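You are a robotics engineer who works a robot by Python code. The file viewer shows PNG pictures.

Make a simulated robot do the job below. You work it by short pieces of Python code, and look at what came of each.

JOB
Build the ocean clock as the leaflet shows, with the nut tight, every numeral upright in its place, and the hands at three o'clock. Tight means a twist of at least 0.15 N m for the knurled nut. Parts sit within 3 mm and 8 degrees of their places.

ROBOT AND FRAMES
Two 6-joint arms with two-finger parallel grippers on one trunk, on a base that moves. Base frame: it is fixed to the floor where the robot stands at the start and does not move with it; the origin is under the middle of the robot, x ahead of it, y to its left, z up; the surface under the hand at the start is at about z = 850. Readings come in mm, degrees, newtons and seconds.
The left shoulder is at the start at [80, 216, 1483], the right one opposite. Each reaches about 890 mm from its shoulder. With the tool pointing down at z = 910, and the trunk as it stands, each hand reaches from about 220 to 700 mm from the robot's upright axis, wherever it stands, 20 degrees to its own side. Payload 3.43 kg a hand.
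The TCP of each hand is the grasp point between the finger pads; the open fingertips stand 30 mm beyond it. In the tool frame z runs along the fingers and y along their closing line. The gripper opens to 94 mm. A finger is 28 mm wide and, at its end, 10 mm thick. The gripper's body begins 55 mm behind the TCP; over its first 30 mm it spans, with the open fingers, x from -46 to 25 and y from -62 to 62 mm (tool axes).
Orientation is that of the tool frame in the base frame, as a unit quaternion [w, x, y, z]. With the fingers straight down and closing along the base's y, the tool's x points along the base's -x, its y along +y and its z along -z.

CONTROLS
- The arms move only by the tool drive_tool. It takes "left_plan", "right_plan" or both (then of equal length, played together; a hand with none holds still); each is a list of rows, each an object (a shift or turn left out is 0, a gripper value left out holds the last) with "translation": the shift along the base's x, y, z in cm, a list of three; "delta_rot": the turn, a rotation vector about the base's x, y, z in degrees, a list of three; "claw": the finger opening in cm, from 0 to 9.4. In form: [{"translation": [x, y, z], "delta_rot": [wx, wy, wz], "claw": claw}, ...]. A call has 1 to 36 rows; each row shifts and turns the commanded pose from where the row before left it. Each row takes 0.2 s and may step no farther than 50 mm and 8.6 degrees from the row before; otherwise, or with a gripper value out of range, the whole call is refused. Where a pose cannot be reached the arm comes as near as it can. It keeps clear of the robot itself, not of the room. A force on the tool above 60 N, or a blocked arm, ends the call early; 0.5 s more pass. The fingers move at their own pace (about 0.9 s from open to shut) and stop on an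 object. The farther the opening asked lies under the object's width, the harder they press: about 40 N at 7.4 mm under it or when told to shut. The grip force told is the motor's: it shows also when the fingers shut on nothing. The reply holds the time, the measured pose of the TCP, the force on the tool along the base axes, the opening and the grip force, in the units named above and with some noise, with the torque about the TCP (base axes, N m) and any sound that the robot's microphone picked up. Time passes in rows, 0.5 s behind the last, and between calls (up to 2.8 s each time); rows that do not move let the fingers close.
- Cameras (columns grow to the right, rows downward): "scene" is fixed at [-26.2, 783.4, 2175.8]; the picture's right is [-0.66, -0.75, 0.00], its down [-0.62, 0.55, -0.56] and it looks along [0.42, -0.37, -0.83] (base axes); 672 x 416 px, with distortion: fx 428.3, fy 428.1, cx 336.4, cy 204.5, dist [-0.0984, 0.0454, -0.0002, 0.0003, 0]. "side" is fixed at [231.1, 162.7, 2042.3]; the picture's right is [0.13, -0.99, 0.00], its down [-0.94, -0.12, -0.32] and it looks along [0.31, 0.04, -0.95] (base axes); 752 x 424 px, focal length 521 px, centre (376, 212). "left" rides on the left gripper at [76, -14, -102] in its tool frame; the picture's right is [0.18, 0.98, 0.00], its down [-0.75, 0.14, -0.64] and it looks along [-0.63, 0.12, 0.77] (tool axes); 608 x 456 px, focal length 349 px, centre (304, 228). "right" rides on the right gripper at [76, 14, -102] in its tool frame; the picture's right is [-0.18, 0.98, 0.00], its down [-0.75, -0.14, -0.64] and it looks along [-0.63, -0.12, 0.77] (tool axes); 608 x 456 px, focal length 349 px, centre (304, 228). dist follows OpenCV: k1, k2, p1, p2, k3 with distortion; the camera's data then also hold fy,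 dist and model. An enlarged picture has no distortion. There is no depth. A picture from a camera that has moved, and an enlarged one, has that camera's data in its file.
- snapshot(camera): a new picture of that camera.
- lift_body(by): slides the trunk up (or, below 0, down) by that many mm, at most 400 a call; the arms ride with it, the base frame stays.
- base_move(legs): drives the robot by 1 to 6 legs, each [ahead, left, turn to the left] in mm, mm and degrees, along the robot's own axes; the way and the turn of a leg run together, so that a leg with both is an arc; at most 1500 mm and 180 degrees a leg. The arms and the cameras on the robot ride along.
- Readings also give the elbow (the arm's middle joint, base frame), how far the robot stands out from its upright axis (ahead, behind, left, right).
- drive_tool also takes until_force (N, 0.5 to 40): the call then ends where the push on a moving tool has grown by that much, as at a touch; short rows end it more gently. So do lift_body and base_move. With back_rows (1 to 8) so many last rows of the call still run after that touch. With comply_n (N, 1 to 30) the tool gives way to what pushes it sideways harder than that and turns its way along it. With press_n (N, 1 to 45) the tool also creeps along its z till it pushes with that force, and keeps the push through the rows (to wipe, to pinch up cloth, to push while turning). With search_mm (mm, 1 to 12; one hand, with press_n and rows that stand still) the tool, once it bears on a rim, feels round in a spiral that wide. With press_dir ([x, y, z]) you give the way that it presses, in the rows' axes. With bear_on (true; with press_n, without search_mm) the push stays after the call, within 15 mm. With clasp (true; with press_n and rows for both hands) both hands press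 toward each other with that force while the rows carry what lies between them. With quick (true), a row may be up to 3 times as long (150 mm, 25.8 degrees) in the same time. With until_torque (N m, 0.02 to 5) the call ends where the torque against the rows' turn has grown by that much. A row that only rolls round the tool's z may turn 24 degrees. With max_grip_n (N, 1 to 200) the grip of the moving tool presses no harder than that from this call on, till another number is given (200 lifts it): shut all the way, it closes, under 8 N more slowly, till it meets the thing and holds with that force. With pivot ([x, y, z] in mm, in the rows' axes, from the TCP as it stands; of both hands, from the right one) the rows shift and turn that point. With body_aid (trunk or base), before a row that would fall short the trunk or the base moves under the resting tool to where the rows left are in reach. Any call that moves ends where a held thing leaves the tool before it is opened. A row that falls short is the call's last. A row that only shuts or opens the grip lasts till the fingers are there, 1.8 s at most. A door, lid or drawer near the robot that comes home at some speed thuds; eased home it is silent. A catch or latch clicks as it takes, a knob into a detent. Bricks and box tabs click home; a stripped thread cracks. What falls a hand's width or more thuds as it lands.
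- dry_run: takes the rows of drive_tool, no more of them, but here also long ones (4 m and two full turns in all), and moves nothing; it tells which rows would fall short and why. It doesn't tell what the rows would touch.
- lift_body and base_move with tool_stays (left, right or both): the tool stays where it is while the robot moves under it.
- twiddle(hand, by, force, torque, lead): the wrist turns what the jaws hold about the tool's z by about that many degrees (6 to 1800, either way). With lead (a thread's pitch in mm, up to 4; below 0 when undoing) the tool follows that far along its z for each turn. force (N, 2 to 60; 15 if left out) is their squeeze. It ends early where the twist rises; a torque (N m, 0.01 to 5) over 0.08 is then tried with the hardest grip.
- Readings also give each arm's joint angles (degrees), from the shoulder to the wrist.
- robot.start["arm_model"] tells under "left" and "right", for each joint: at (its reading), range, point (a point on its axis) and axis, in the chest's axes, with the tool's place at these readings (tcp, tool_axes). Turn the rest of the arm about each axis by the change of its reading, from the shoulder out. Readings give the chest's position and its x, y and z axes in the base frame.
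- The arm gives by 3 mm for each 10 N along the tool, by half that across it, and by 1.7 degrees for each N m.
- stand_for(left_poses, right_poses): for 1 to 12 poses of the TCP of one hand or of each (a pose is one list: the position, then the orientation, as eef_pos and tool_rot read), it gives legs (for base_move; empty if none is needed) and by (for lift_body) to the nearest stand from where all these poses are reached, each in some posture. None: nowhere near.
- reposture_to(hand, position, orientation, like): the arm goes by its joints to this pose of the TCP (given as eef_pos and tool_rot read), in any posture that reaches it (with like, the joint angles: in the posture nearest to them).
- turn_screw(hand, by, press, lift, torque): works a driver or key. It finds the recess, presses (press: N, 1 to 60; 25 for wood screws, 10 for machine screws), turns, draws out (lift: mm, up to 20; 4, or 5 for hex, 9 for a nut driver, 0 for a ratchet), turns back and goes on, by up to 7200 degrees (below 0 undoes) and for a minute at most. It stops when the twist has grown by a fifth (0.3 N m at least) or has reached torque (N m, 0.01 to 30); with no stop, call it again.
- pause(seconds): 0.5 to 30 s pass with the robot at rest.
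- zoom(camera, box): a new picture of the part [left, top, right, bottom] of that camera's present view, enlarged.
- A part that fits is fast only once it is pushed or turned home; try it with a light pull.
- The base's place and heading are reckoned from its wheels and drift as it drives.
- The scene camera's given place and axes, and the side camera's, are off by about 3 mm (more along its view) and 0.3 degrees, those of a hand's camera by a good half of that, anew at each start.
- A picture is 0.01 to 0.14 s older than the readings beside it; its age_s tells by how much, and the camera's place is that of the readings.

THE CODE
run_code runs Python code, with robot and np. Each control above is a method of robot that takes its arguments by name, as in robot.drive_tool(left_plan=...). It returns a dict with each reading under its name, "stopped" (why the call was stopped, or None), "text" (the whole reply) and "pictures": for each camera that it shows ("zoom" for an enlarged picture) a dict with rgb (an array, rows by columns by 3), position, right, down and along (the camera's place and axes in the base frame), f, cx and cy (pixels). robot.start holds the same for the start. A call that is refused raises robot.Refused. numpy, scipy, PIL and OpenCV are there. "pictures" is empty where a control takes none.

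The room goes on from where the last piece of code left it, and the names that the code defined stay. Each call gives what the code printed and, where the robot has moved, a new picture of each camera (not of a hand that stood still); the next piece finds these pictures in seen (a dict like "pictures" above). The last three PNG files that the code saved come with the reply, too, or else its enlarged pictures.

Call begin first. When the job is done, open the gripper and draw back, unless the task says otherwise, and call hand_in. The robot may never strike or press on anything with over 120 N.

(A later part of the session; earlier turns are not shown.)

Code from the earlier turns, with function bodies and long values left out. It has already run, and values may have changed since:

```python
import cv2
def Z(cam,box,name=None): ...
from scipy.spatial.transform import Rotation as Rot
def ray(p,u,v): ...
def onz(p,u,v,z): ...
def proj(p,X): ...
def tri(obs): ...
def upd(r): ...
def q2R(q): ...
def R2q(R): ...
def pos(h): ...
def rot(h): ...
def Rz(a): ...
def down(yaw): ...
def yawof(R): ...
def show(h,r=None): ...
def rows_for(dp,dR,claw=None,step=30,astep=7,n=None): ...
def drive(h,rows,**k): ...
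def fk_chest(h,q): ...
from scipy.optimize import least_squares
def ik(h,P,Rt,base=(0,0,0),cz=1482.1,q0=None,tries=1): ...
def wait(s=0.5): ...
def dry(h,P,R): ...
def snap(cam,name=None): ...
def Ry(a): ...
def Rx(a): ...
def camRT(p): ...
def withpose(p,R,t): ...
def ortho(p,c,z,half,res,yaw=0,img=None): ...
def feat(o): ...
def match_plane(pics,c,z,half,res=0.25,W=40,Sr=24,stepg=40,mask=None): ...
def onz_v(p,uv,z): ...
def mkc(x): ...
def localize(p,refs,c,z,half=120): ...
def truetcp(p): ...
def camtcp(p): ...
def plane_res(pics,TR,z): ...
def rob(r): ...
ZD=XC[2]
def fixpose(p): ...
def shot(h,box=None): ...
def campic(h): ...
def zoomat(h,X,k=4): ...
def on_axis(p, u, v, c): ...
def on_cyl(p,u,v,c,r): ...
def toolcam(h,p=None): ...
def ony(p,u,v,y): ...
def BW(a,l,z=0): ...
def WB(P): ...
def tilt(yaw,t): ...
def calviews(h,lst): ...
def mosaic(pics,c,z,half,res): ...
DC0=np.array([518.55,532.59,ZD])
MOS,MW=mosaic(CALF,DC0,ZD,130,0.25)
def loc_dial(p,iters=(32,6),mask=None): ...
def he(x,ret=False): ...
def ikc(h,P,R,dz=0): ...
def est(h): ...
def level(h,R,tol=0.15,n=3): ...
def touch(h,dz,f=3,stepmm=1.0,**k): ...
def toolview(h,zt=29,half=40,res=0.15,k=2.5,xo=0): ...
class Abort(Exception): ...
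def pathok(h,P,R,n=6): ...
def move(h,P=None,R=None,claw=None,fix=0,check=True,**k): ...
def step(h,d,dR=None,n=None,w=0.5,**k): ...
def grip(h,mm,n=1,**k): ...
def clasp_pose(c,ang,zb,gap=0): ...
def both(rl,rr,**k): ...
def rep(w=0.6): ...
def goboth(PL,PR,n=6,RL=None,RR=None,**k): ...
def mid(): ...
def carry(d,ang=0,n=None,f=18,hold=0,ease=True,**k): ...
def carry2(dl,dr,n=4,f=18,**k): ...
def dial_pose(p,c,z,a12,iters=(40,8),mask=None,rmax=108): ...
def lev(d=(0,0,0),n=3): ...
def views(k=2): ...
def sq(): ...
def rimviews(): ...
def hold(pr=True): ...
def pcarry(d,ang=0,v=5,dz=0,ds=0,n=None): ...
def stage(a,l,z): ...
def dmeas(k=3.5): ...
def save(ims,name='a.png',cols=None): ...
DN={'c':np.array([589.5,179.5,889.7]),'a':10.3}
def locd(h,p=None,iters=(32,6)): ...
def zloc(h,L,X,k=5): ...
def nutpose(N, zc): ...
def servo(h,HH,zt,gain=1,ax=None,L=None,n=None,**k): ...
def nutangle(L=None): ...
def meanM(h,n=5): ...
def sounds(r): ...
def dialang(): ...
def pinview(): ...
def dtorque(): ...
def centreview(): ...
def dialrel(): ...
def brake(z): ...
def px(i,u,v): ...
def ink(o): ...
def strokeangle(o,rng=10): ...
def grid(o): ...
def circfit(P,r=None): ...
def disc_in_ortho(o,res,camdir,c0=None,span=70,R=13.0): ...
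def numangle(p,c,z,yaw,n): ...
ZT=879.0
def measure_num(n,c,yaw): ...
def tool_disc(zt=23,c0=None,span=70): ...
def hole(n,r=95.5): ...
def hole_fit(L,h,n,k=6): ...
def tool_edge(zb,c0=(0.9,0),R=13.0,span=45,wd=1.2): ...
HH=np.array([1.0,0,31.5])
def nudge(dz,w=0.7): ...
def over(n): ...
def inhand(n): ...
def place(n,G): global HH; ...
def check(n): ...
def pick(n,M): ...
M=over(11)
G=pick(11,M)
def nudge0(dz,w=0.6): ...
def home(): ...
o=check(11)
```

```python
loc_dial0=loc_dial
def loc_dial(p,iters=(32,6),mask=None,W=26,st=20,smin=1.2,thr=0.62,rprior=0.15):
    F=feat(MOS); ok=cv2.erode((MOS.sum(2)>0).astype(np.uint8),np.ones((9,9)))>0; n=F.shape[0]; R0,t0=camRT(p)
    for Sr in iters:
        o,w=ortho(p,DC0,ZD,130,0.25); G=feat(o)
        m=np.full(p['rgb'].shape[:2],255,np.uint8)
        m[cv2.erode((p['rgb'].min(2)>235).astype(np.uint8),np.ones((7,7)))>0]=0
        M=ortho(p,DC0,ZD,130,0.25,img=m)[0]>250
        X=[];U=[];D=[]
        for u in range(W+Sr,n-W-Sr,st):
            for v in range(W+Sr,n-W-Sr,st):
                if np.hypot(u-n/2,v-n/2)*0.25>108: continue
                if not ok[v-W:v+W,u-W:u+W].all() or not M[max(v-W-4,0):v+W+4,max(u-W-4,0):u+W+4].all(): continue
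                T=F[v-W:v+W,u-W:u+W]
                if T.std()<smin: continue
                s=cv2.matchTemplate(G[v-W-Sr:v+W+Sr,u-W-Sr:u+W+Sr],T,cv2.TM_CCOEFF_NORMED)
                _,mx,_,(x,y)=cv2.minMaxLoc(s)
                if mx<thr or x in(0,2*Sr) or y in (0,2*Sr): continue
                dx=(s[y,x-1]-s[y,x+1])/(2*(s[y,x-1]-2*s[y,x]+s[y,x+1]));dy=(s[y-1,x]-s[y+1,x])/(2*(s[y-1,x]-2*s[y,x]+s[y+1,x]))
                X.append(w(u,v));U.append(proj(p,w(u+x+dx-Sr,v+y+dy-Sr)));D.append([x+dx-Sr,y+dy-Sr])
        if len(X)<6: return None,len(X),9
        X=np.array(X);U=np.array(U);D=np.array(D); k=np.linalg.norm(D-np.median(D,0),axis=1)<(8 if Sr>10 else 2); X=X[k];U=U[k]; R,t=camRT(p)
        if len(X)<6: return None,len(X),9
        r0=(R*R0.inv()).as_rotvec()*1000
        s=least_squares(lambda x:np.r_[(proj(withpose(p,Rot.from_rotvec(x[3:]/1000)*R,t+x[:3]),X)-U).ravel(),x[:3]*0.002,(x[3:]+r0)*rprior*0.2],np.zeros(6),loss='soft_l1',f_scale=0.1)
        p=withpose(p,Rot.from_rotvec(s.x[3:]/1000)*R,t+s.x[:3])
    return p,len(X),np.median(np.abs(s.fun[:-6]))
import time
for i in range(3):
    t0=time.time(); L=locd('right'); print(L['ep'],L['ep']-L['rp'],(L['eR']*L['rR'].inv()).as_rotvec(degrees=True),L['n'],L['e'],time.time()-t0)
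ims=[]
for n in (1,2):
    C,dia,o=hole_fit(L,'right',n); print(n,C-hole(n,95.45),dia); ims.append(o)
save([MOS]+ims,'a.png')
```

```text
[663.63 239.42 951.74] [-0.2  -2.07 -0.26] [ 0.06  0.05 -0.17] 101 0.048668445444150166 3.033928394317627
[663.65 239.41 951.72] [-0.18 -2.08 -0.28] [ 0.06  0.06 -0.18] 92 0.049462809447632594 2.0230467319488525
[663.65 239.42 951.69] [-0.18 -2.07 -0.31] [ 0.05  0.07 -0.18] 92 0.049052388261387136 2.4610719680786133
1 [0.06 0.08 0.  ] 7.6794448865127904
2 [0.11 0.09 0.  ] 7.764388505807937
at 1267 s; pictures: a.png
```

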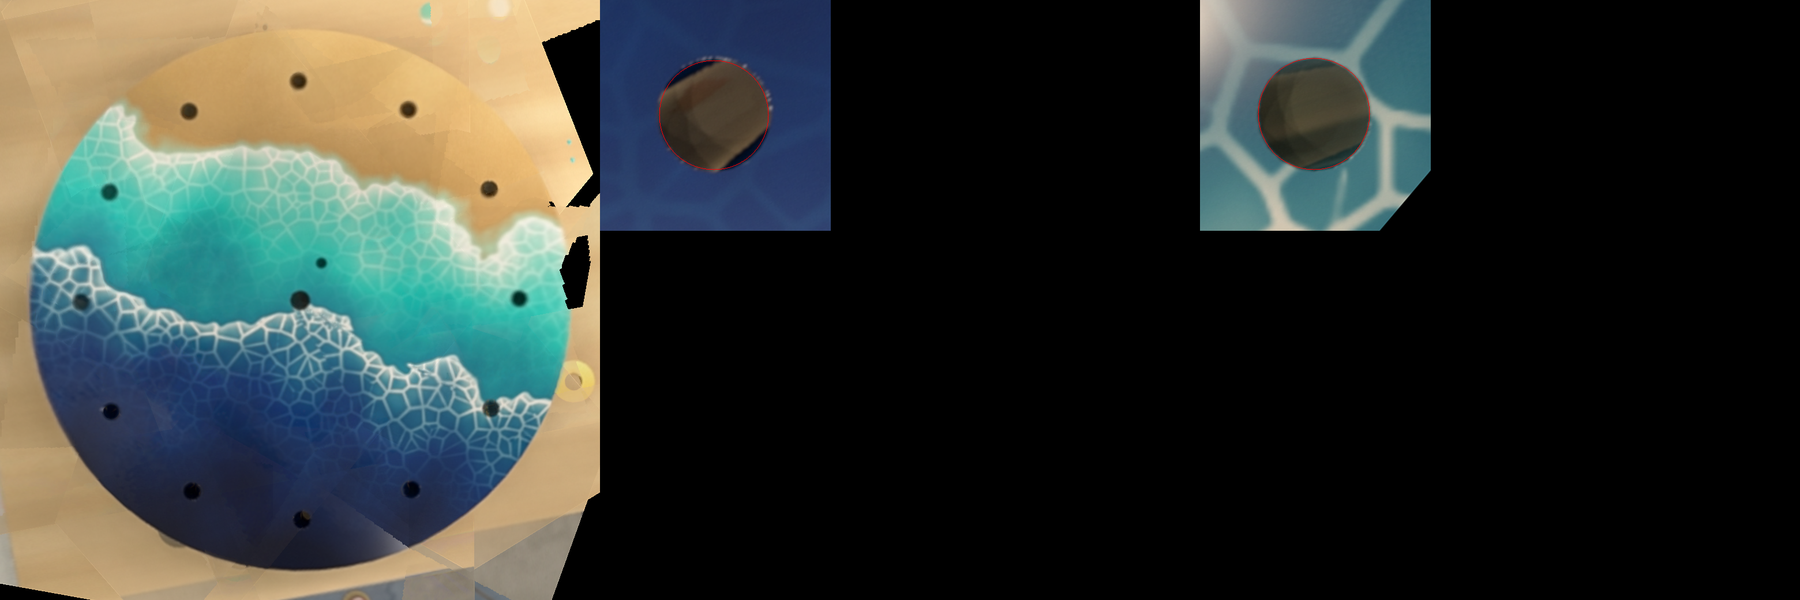

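```python
def place(n,G):
    global HH
    HH=G[0]; Hn=hole(n,95.45); R=down(DN['a']-G[1]); zd=DN['c'][2]
    step('right',[0,0,970-pos('right')[2]])
    move('right',np.r_[Hn[:2],970],R,verbose=False); move('right',np.r_[Hn[:2],945],R,verbose=False)
    L=locd('right'); assert np.linalg.norm(L['ep']-L['rp'])<5,('loc',L['ep'],L['rp'])
    d=R*L['eR'].inv(); print('loc-read',L['ep']-L['rp'],'rot err',d.as_rotvec(degrees=True),L['n'])
    assert np.degrees(d.magnitude())<3
    if np.degrees(d.magnitude())>0.25: drive('right',rows_for([0,0,0],d,n=1)); wait(0.5); L=locd('right')
    L,r=servo('right',HH,zd+11,ax=Hn[:2],L=L)
    for i in range(4):
        off=Hn[:2]-(L['ep']+L['eR'].apply(HH))[:2]
        if np.linalg.norm(off)<0.55: break
        L,r=servo('right',HH,zd+10,gain=0.8,ax=Hn[:2],L=L)
    L,r=servo('right',HH,zd+2,gain=0.6,ax=Hn[:2],L=L,n=8,until_force=3)
    hh=L['ep']+L['eR'].apply(HH)
    if hh[2]>zd+4: raise Abort('stuck high')
    home(); grip('right',34); step('right',[0,0,30])
    return check(n)
M=over(12); G=pick(12,M); save([M[3],G[2],G[3]],'a.png')
```

```text
right [664.8, 241.0, 969.8] meanF [-0.22, 0.55, 0.13] M [0.0, 0.04, 0.02] w 34.5
12 C [ 588.59 -130.99  878.  ] shift [-0.56 -1.27] a -33.3 (was -33.0) e 0.020
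right [588.2, -130.6, 910.8] meanF [0.15, 0.0, 0.0] M [-0.01, 0.02, 0.0] w 36.2
touch: None | pos [588.2, -129.1, 903.1] meanF [-0.45, 0.14, 2.36] M [0.11, 0.08, 0.03]
Traceback (most recent call last):
  File "code131", line 20, in <module>
    M=over(12); G=pick(12,M); save([M[3],G[2],G[3]],'a.png')
                  ~~~~^^^^^^
  File "code125", line 8, in pick
    assert s and abs(pos('right')[2]-902.3)<2.7,'touch height'
           ^^^^^^^^^^^^^^^^^^^^^^^^^^^^^^^^^^^^
AssertionError: touch height
at 1283 s; pictures: scene, right, side, 1757_zoom.png
```

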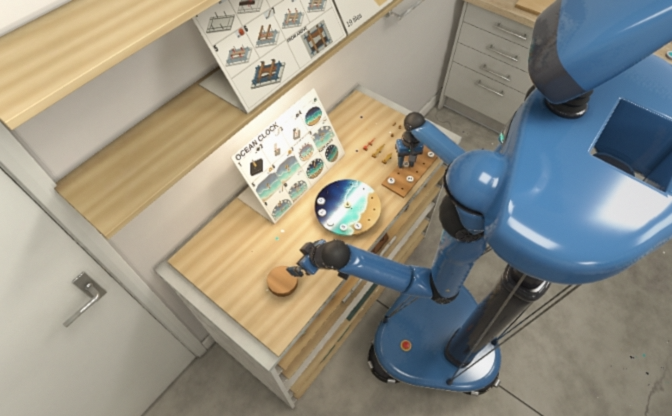

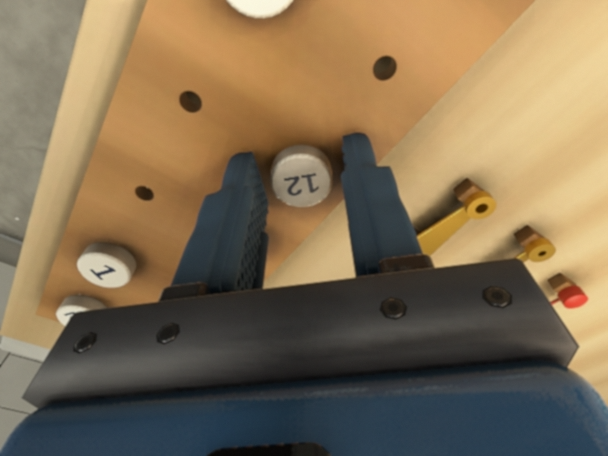

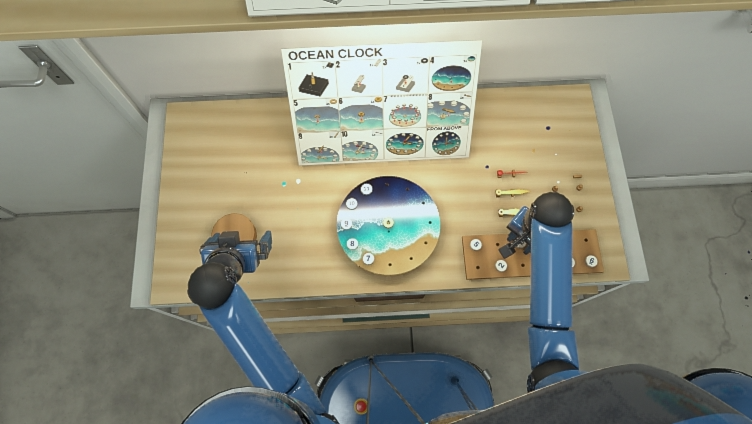

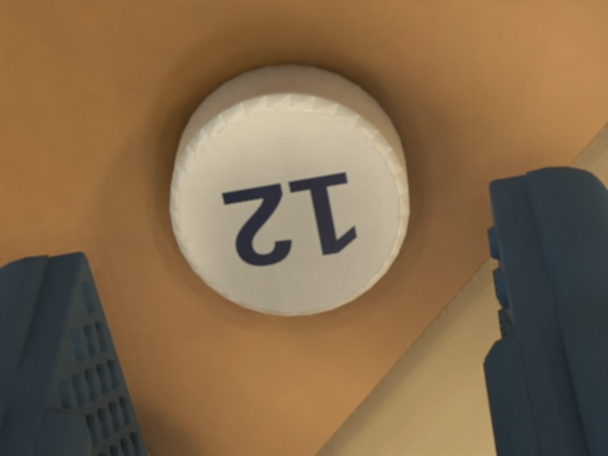

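```python
def pick2(n,up=1.7):
    step('right',[0,0,up],n=1)
    r=grip('right',0,max_grip_n=25); assert 23<r['right_gripper_width']<26
    step('right',[0,0,14],n=4); r=step('right',[0,0,20],n=3); assert 23<r['right_gripper_width']<26
    return inhand(n)
def pick(n,M):
    C,a,e,im,p=M; assert e<0.15
    u=np.array([np.cos(np.radians(a)),np.sin(np.radians(a)),0])
    T=np.r_[C[:2],909]-1.3*u
    step('right',T-p['ep'],down(a)*p['eR'].inv(),n=6,until_force=4)
    s=touch('right',12,f=2.5)
    assert s and abs(pos('right')[2]-902.3)<2.7,'touch height'
    return pick2(n)
G=pick2(12,2.2); save([G[2],G[3]],'a.png')
```

```text
right [587.3, -129.4, 904.8] meanF [0.13, 0.34, -0.1] M [-0.01, -0.02, -0.03] w 36.2
grip right 24.5 23.1 [0.35, -0.08, -0.1] [0.01, 0.02, -0.01]
right [587.8, -130.7, 916.6] meanF [0.2, 0.02, -0.25] M [0.02, 0.04, 0.01] w 24.5
right [588.1, -131.2, 937.5] meanF [0.32, 0.35, -0.19] M [0.0, -0.01, 0.0] w 24.5
in tool [-1.03 -0.37 31.7 ] 0.020669409861099268
angle in tool -0.2
at 1288 s; pictures: scene, right, side, a.png
```

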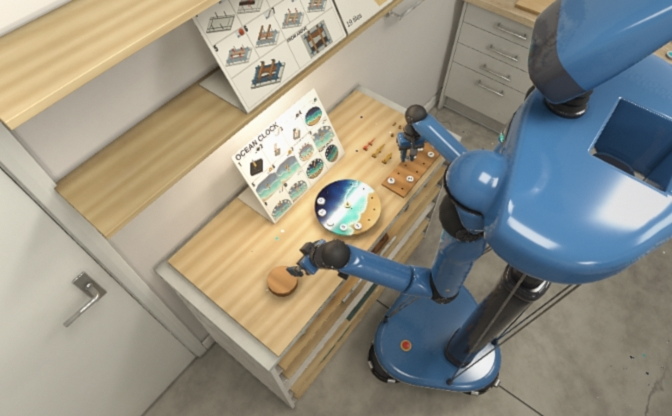

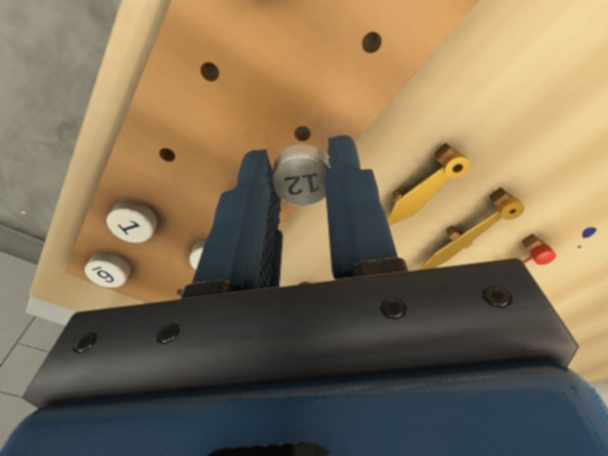

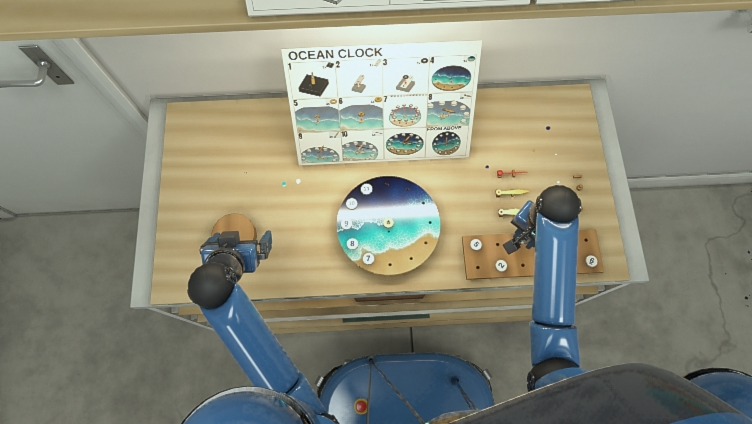

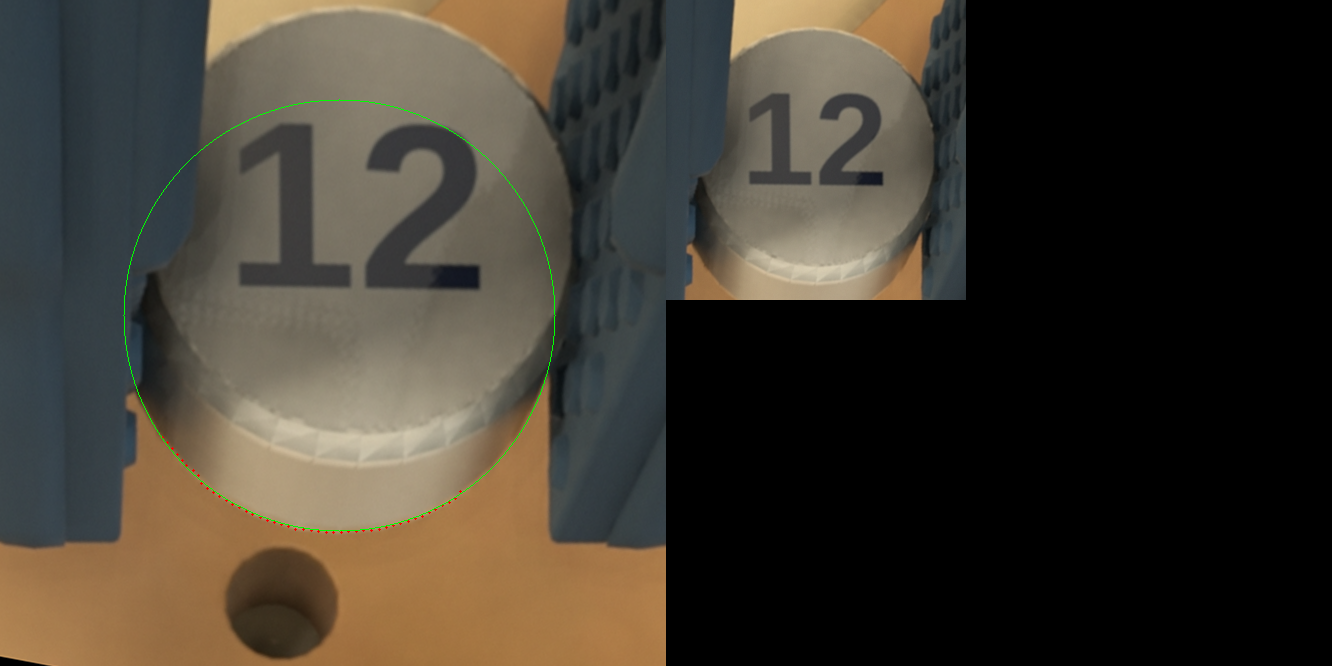

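```python
o=place(12,G)
M=over(1); G=pick(1,M); save([o,G[2],G[3]],'a.png')
```

```text
right [587.4, -131.1, 968.7] meanF [0.01, -0.1, -0.13] M [-0.01, 0.02, -0.02] w 24.5
loc-read [-1.25 -0.56 -0.17] rot err [0.24 0.01 0.5 ] 54
right [684.4, 194.7, 934.8] meanF [0.26, 0.21, -0.21] M [0.01, -0.02, 0.01] w 24.5
  at [683.03 193.55 903.25] off [0.66 0.68] tilt [ 0.45 -0.19] yaw 9.16 63
right [684.6, 195.8, 932.5] meanF [0.44, 0.11, -0.31] M [-0.03, 0.02, 0.03] w 24.5
  at [683.87 194.32 901.51] off [-0.18 -0.09] tilt [ 0.02 -0.2 ] yaw 9.14 52
stopped: stopped in row 8 (right hand): the force on the tool changed by as much as was asked; the commanded pose now lies on the row's line, as far along as the tool got
right [684.4, 195.8, 928.5] meanF [0.22, -0.1, 0.28] M [0.0, -0.03, 0.0] w 24.5
  at [683.46 194.23 896.9 ] off [0.23 0.  ] tilt [0.06 0.05] yaw 9.13 55
Traceback (most recent call last):
  File "code133", line 1, in <module>
    o=place(12,G)
  File "code131", line 17, in place
    if hh[2]>zd+4: raise Abort('stuck high')
                   ^^^^^^^^^^^^^^^^^^^^^^^^^
Abort: stuck high
at 1302 s; pictures: scene, right, side
```

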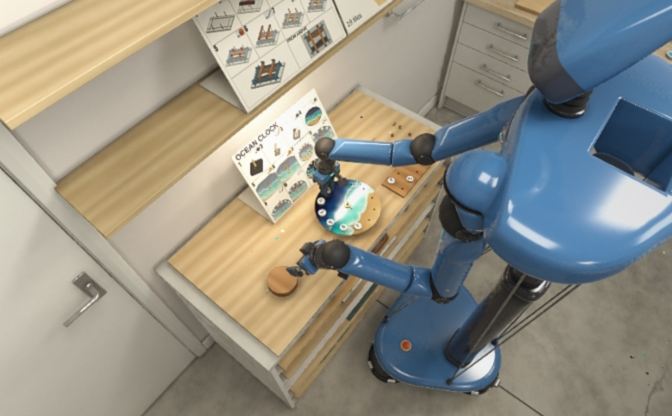

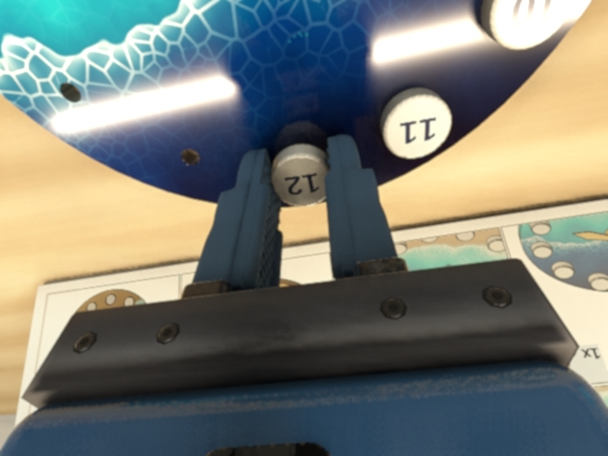

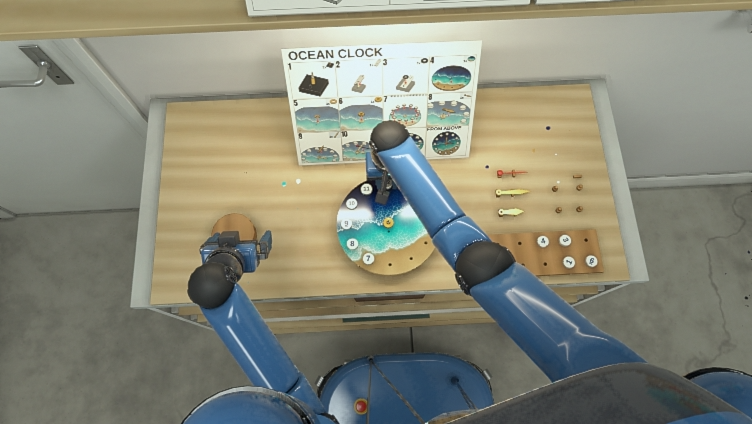

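```python
C,e,o=tool_edge(31.7,c0=(-1,0),wd=1.5); print(C,e)
for i in range(3):
    r,s,L=nudge(-0.7)
    if r['right_mean force'][2]>2.5: break
z=zloc('right',L,hole(12),5)
save([o,z['rgb']],'a.png')
```

```text
[-0.98 -0.34 31.7 ] 0.02095807175026181
-0.7 [683.97 194.22 895.65] [1.34, 0.02, -0.18] [0.0, -0.05, -0.02] [] tilt [0.31 0.05] yaw 9.12
-0.7 [683.98 194.32 894.99] [1.45, -0.56, 0.22] [-0.02, -0.09, 0.05] [] tilt [ 0.07 -0.06] yaw 8.98
-0.7 [684.08 194.29 894.58] [0.08, -0.58, -0.04] [-0.05, -0.05, 0.02] [] tilt [-0.   -0.02] yaw 8.98
at 1305 s; pictures: scene, side, a.png
```

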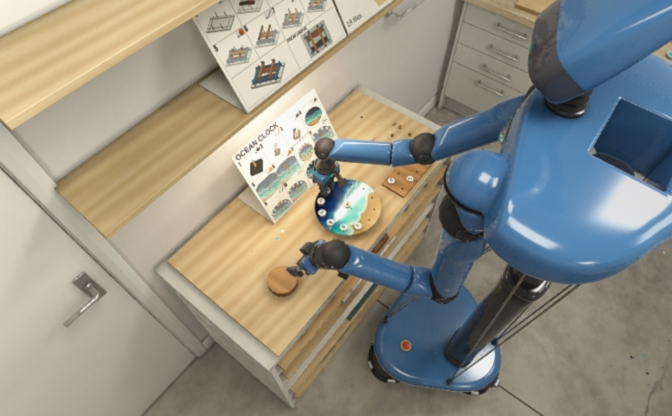

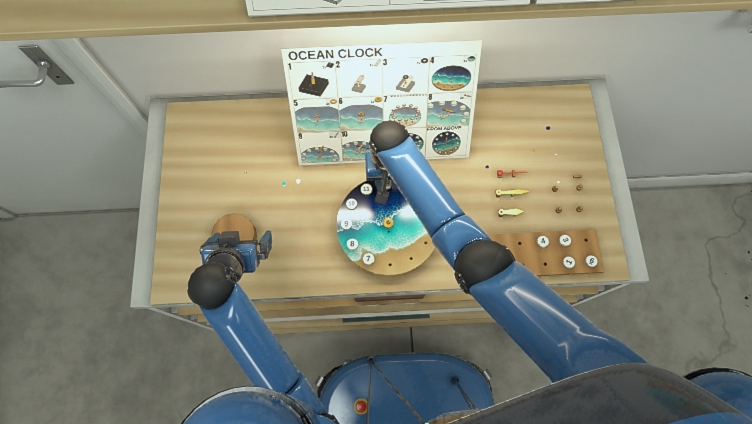

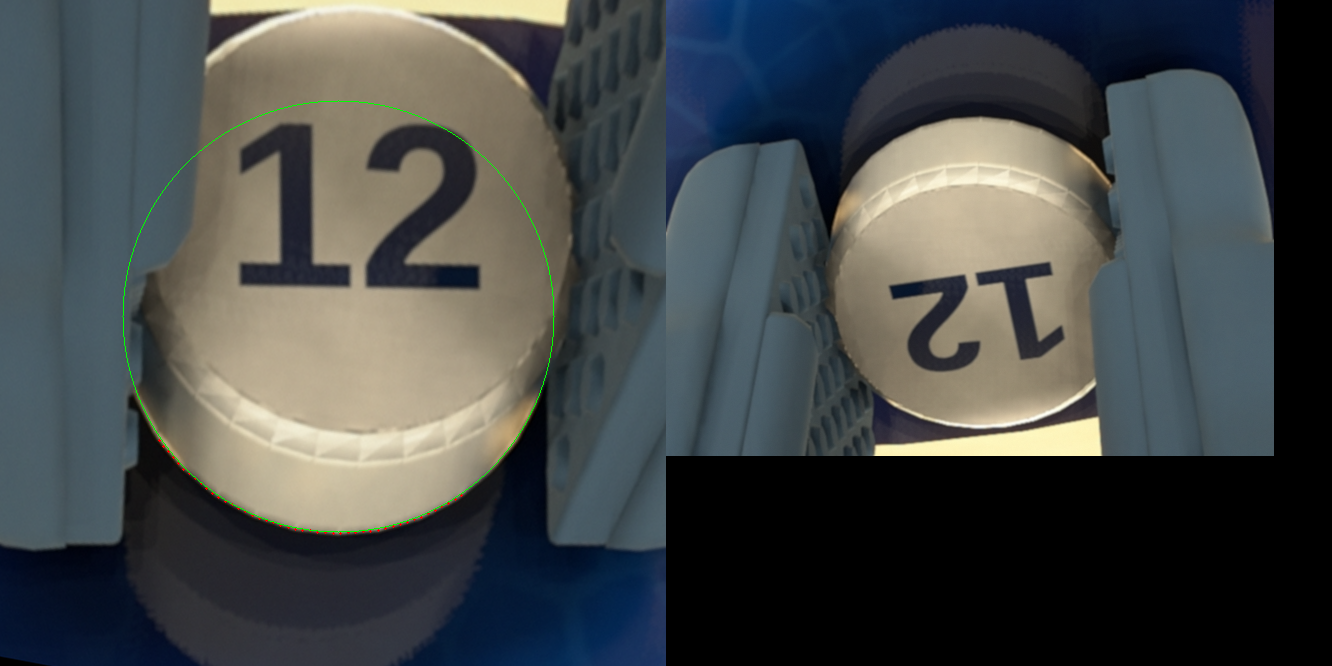

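```python
home(); grip('right',34); step('right',[0,0,30]); o=check(12)
M=over(1); G=pick(1,M); save([o,G[2],G[3]],'a.png')
```

```text
-0.9 [685.3, 195.5, 925.2] [0.04, -0.23, -0.15] [0.0, 0.01, 0.01] []
-0.9 [683.1, 194.5, 923.6] [0.87, 0.11, -0.07] [-0.01, -0.08, -0.02] []
-0.9 [683.9, 196.7, 923.3] [1.24, -0.4, 0.21] [0.01, -0.05, -0.02] []
-0.9 [685.2, 194.3, 921.6] [0.28, -0.31, -0.23] [-0.01, -0.04, 0.03] []
-0.9 [685.1, 193.9, 921.5] [1.04, 0.64, 0.62] [0.01, -0.04, -0.01] []
-0.9 [685.5, 194.0, 921.2] [2.24, 1.77, 2.28] [-0.14, -0.11, 0.01] ['heard: snap']
SNAP True
grip right 34.4 0.7 [0.5, -0.35, 3.59] [-0.1, -0.05, -0.01]
right [684.1, 194.9, 949.7] meanF [0.12, 0.19, -0.18] M [-0.05, 0.07, 0.02] w 34.3
numeral 12 angle vs dial 0.3 loc-read [-0.83 -0.94  0.33] dial yaw shift 0.75
right [685.7, 195.9, 969.4] meanF [-0.15, 0.21, -0.2] M [-0.04, 0.0, -0.01] w 34.3
1 C [ 556.64 -240.39  878.  ] shift [-0.34  0.6 ] a 65.9 (was 65.9) e 0.018
right [554.3, -240.2, 907.7] meanF [-0.29, -0.08, -0.28] M [-0.03, -0.02, 0.04] w 36.6
touch: stopped in row 9 (right hand): the force on the tool changed by as much as was asked; the commanded pose now lies on the row's line, as far along as the tool got | pos [556.7, -241.7, 901.4] meanF [-0.12, -0.1, 0.48] M [-0.01, 0.02, 0.02]
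right [556.3, -242.1, 903.2] meanF [-0.28, 0.04, -0.06] M [0.0, -0.02, -0.01] w 36.8
grip right 24.2 23.5 [-0.4, -0.07, 0.81] [0.0, -0.01, -0.01]
right [556.4, -240.5, 917.9] meanF [-0.01, -0.11, -0.24] M [0.0, 0.01, -0.01] w 24.2
right [556.8, -240.8, 936.2] meanF [-0.32, -0.06, 0.06] M [0.0, 0.01, -0.04] w 24.2
in tool [ 0.67 -0.18 31.7 ] 0.022741670491501793
angle in tool -0.9
at 1337 s; pictures: scene, right, side, a.png
```

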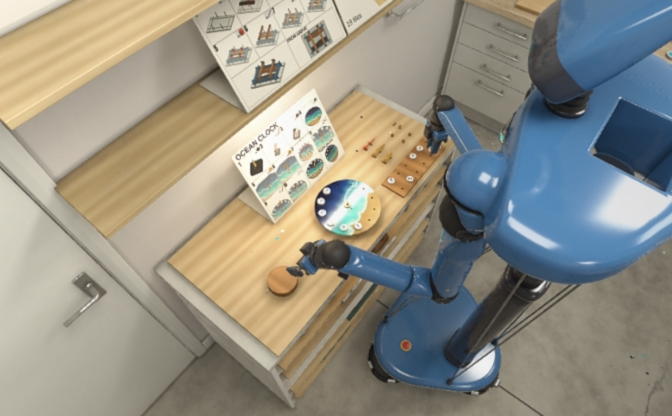

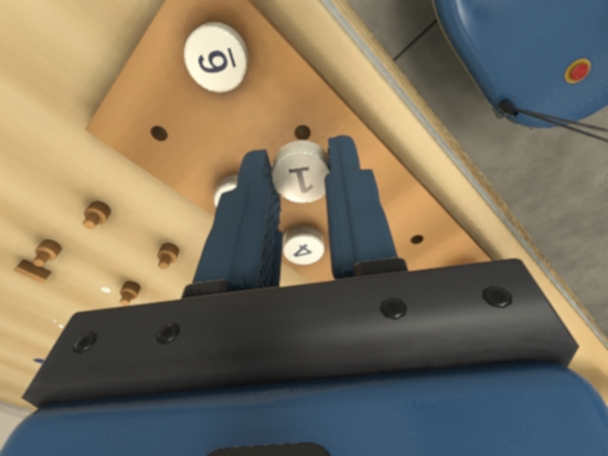

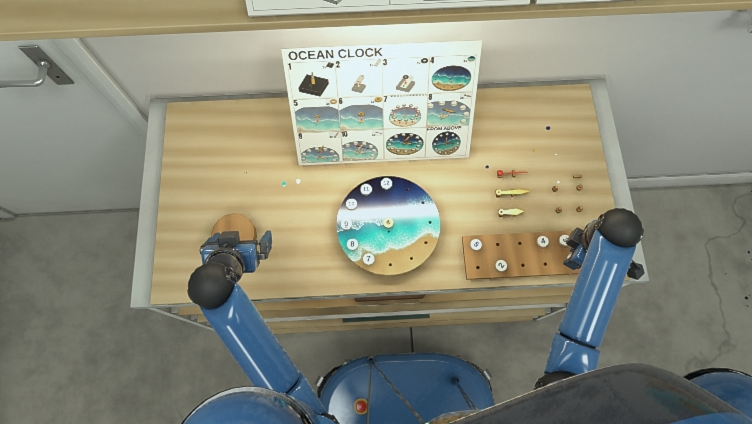

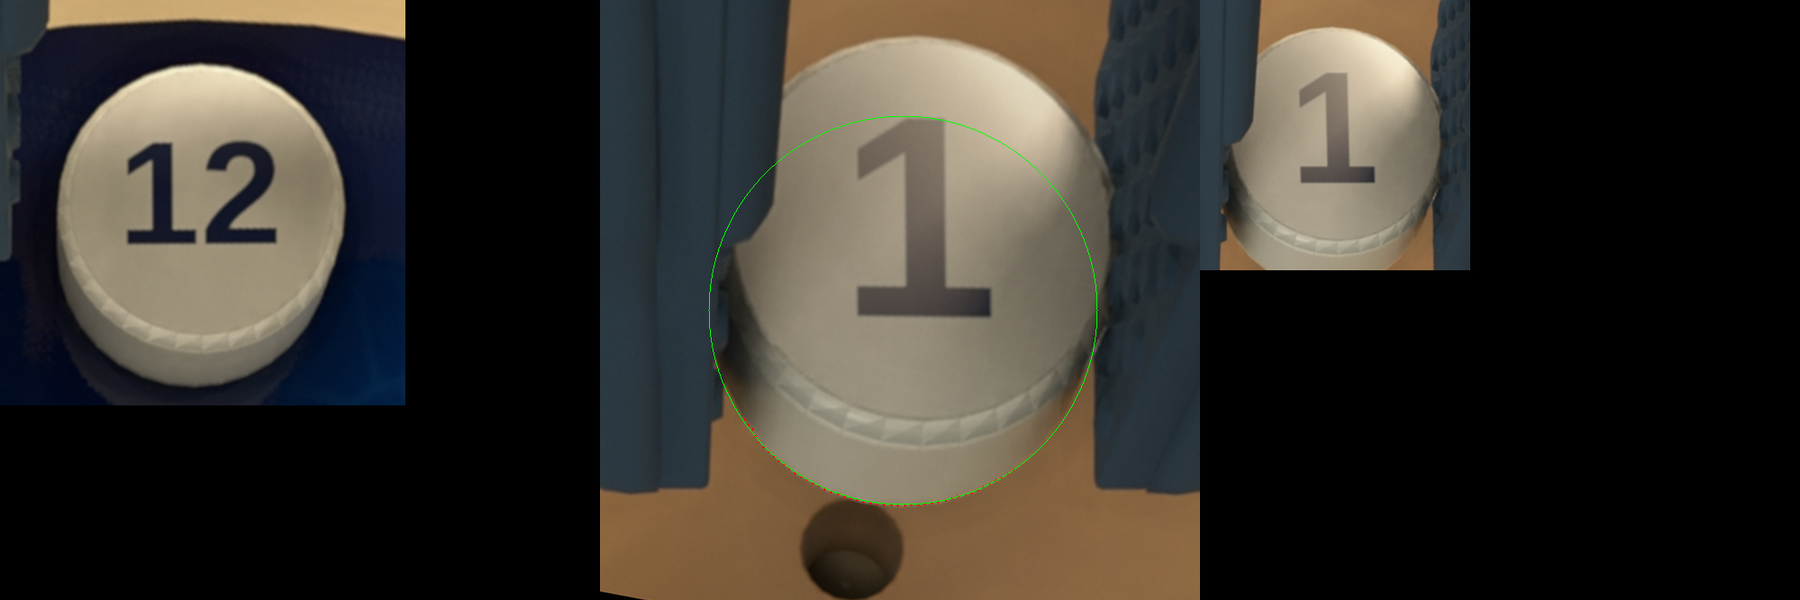

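```python
o=place(1,G)
M=over(2); G=pick(2,M); save([o,G[2],G[3]],'a.png')
```

```text
right [557.2, -240.9, 971.4] meanF [-0.06, 0.24, -0.18] M [-0.01, 0.02, 0.02] w 24.2
loc-read [-1.41 -0.38  0.72] rot err [0.18 0.09 0.64] 82
right [681.7, 145.2, 934.4] meanF [-0.13, -0.15, 0.03] M [0.02, 0.02, 0.0] w 24.2
  at [679.17 144.01 903.02] off [-0.7   1.08] tilt [-0.27  0.12] yaw 9.70 69
right [681.3, 145.1, 932.7] meanF [-0.23, 0.64, 0.22] M [0.0, 0.0, 0.0] w 24.2
  at [678.61 144.8  901.7 ] off [-0.14  0.3 ] tilt [-0.29  0.02] yaw 9.68 72
right [682.6, 144.2, 924.8] meanF [0.1, 0.17, -0.06] M [-0.01, -0.02, 0.01] w 24.2
  at [678.92 144.45 894.62] off [-0.45  0.65] tilt [-0.22  0.14] yaw 9.69 73
-0.9 [681.5, 145.7, 924.4] [-0.07, 0.04, -0.13] [0.0, 0.01, 0.01] []
-0.9 [680.7, 145.7, 923.7] [-0.57, 1.19, 0.67] [-0.09, -0.05, -0.01] ['heard: snap']
-0.9 [680.7, 145.7, 923.7] [-0.61, 1.35, 0.41] [-0.12, -0.01, -0.01] []
-0.9 [680.7, 145.7, 923.7] [-0.83, 0.07, 3.09] [-0.14, 0.01, 0.03] []
SNAP True
grip right 34.6 0.0 [0.14, -0.12, -0.51] [-0.01, -0.01, 0.02]
right [679.9, 144.6, 951.1] meanF [0.05, 0.03, -0.38] M [0.0, 0.0, 0.01] w 34.6
numeral 1 angle vs dial 1.4 loc-read [-1.18 -0.2  -0.17] dial yaw shift 0.65
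right [683.1, 146.5, 968.8] meanF [-0.07, 0.07, 0.11] M [0.01, -0.01, 0.01] w 34.6
2 C [528.42 -86.84 878.  ] shift [-0.36  1.13] a 60.5 (was 59.8) e 0.019
right [525.9, -87.9, 908.0] meanF [0.1, -0.25, -0.32] M [-0.05, -0.03, 0.03] w 35.9
touch: stopped in row 8 (right hand): the force on the tool changed by as much as was asked; the commanded pose now lies on the row's line, as far along as the tool got | pos [527.8, -88.2, 901.1] meanF [-0.28, -0.41, 0.64] M [-0.04, -0.01, 0.0]
right [527.3, -87.7, 903.2] meanF [0.09, 0.04, 0.02] M [0.0, -0.01, 0.02] w 35.9
grip right 24.3 23.6 [-0.25, 0.34, -0.18] [-0.03, 0.02, 0.0]
right [527.8, -88.1, 917.9] meanF [-0.02, 0.13, 0.09] M [0.01, 0.01, 0.03] w 24.3
right [528.6, -87.0, 939.0] meanF [-0.25, 0.18, -0.2] M [0.04, 0.01, -0.03] w 24.3
in tool [ 0.4   0.04 31.7 ] 0.01762653342129198
angle in tool 0.4
at 1378 s; pictures: scene, right, side, a.png
```

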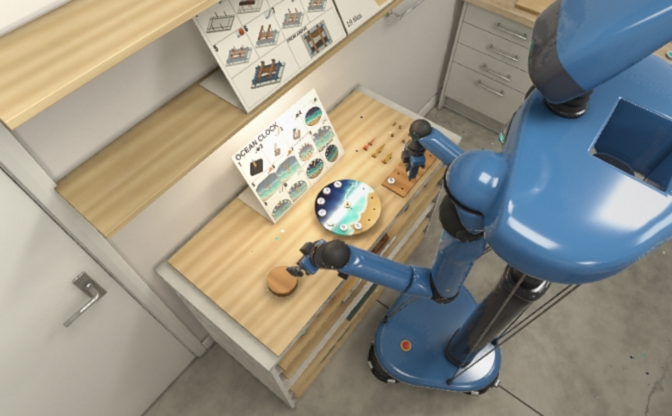

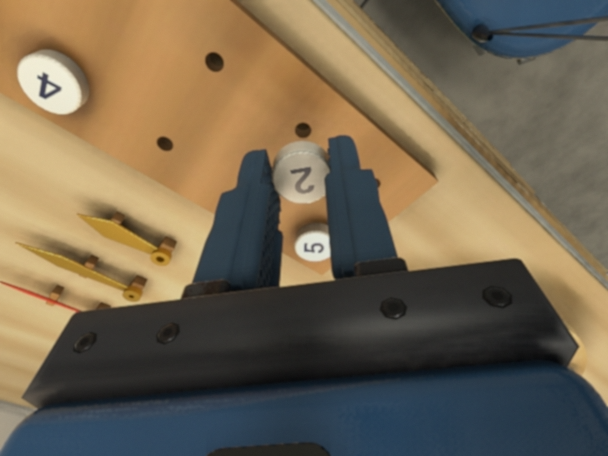

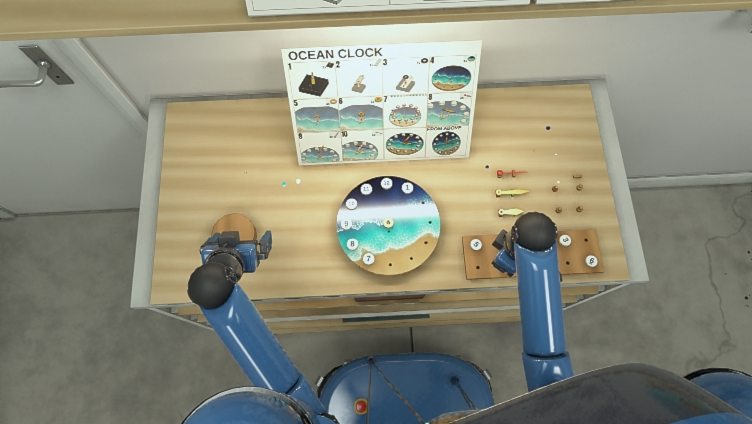

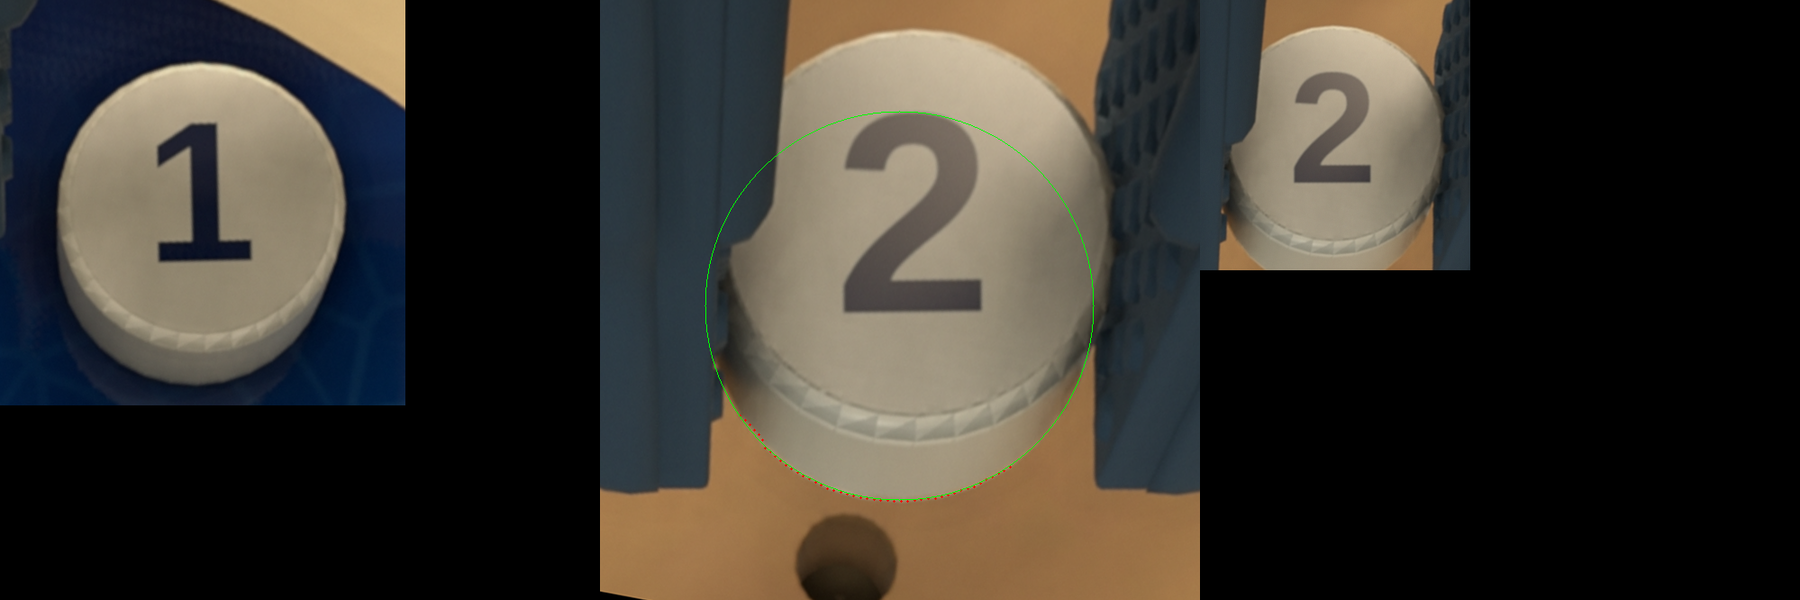

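```python
o=place(2,G)
M=over(3); oo,_=ortho(M[4],M[0],ZT,10,0.025,yaw=M[1]); save([o,oo],'a.png')
```

```text
right [527.7, -87.6, 969.7] meanF [-0.11, -0.16, 0.09] M [0.04, -0.01, 0.02] w 24.3
loc-read [-1.55  0.68  0.35] rot err [ 0.28 -0.15  0.42] 172
right [650.9, 106.3, 933.7] meanF [-0.17, -0.29, -0.16] M [0.03, -0.03, 0.0] w 24.3
  at [648.78 105.76 902.8 ] off [ 0.6 -0.6] tilt [0.17 0.03] yaw 8.59 172
right [651.7, 105.4, 932.2] meanF [0.05, 0.34, -0.15] M [-0.01, 0.01, 0.0] w 24.3
  at [649.5  105.55 901.99] off [-0.11 -0.39] tilt [0.16 0.  ] yaw 8.58 172
right [652.2, 103.7, 926.3] meanF [-0.44, 0.66, 0.15] M [0.02, 0.03, -0.02] w 24.3
  at [649.27 104.7  893.8 ] off [0.12 0.45] tilt [0.13 0.02] yaw 8.58 156
-0.9 [652.8, 103.3, 924.1] [-0.24, 0.14, -0.58] [0.0, -0.01, 0.0] []
-0.9 [652.7, 103.3, 924.1] [0.44, 0.4, 0.29] [-0.02, -0.02, 0.0] []
-0.9 [652.2, 105.3, 923.2] [0.01, 1.26, 0.57] [0.07, 0.01, 0.02] []
-0.9 [652.5, 105.8, 923.2] [0.32, 0.37, 2.55] [0.11, 0.06, -0.03] ['heard: snap']
SNAP True
grip right 34.3 0.1 [0.23, 0.01, -0.04] [0.0, 0.01, 0.0]
right [650.8, 105.7, 951.7] meanF [-0.09, 0.49, 0.43] M [0.01, 0.0, 0.0] w 34.3
numeral 2 angle vs dial -0.1 loc-read [-1.49 -0.02 -1.12] dial yaw shift 0.50
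right [650.7, 104.2, 969.5] meanF [-0.18, 0.24, 0.25] M [-0.02, 0.01, -0.01] w 34.3
3 C [ 607.7  -234.04  878.  ] shift [-0.22 -2.43] a -59.0 (was -59.0) e 0.019
at 1406 s; pictures: scene, right, side, a.png
```

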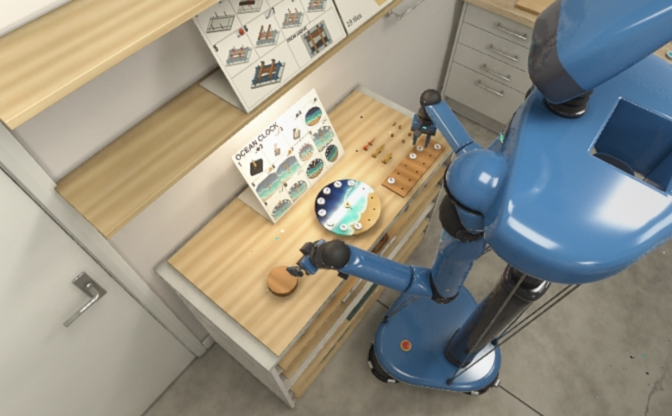

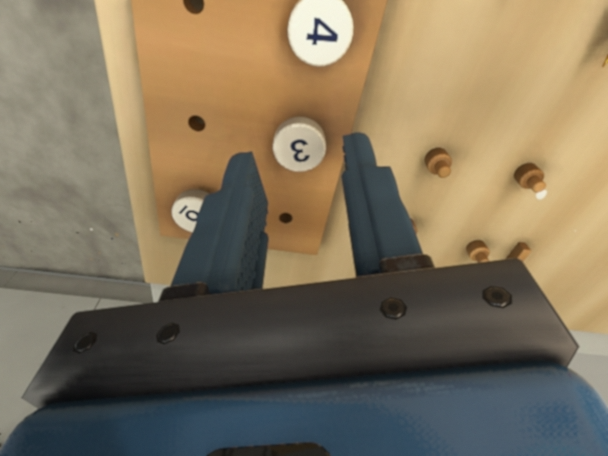

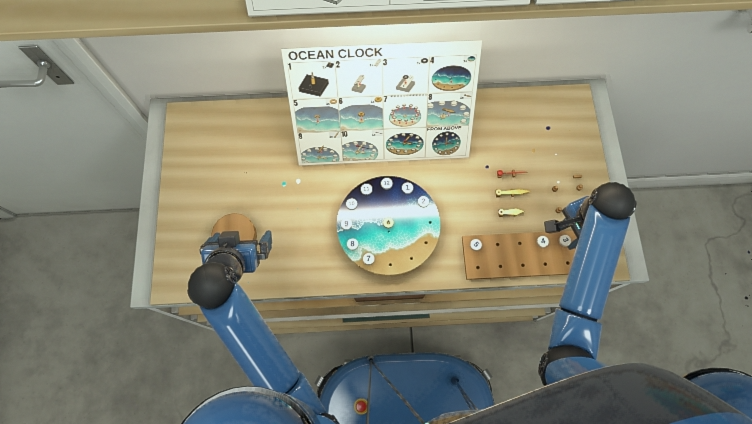

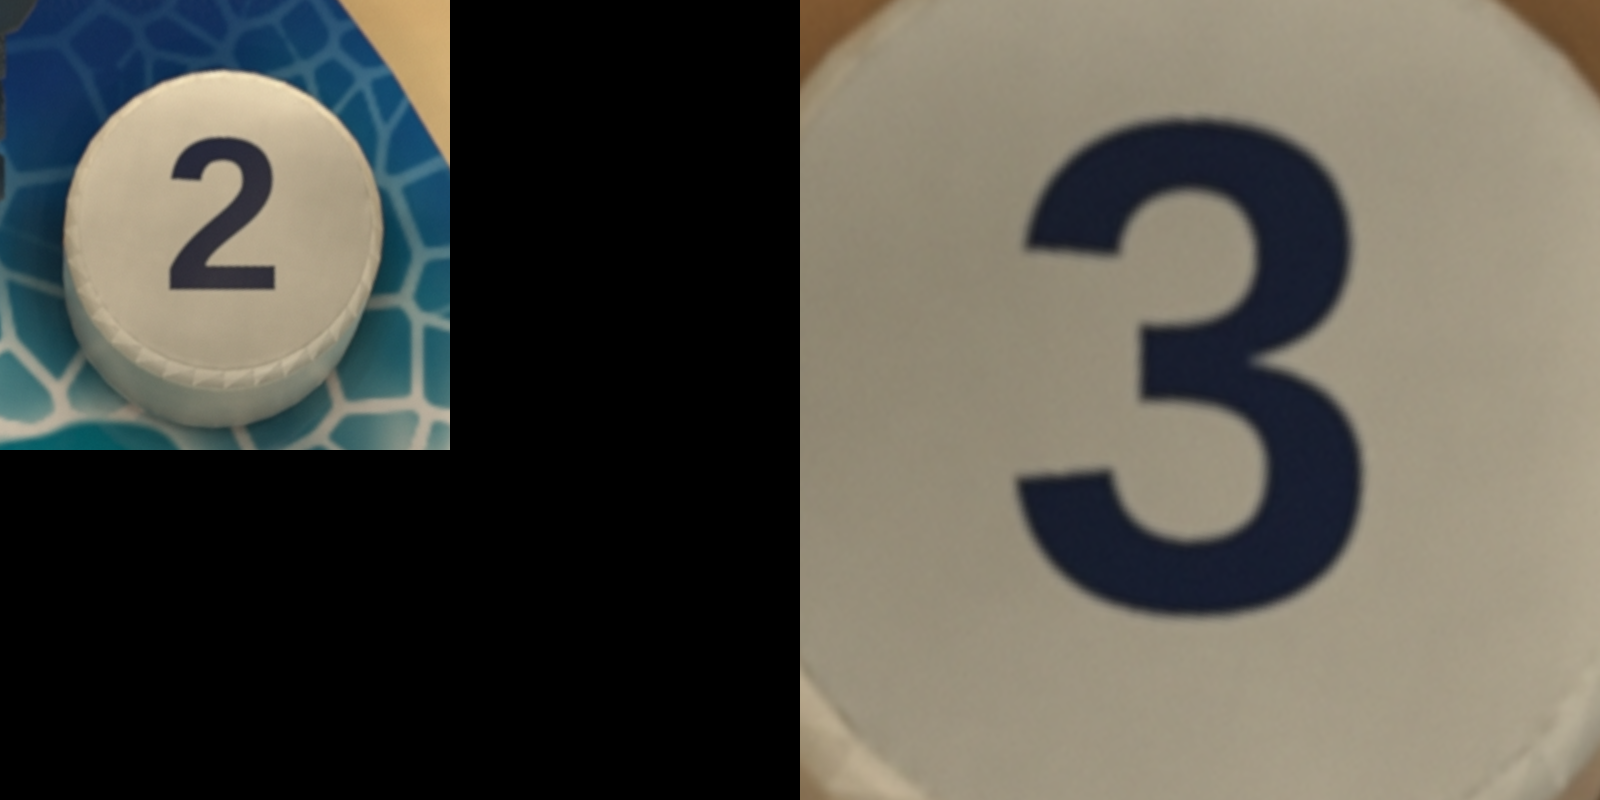

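```python
G=pick(3,M); save([G[2],G[3]],'a.png')
```

```text
right [605.7, -231.6, 908.1] meanF [0.05, -0.44, -0.66] M [0.01, -0.04, 0.03] w 36.5
touch: stopped in row 9 (right hand): the force on the tool changed by as much as was asked; the commanded pose now lies on the row's line, as far along as the tool got | pos [606.8, -230.6, 902.4] meanF [-0.14, -0.09, 0.61] M [0.01, -0.02, 0.02]
right [604.6, -231.0, 904.1] meanF [0.12, 0.33, -0.07] M [-0.01, 0.01, -0.02] w 36.5
grip right 24.3 23.5 [0.06, 0.53, -0.41] [0.0, 0.05, -0.01]
right [606.1, -233.5, 917.0] meanF [-0.05, -0.41, 0.04] M [0.01, -0.02, 0.0] w 24.3
right [606.0, -231.8, 937.5] meanF [0.31, -0.09, 0.28] M [0.01, -0.03, 0.0] w 24.3
in tool [-1.45 -0.07 31.7 ] 0.014262692017617836
angle in tool 0.0
at 1416 s; pictures: scene, right, side, a.png
```

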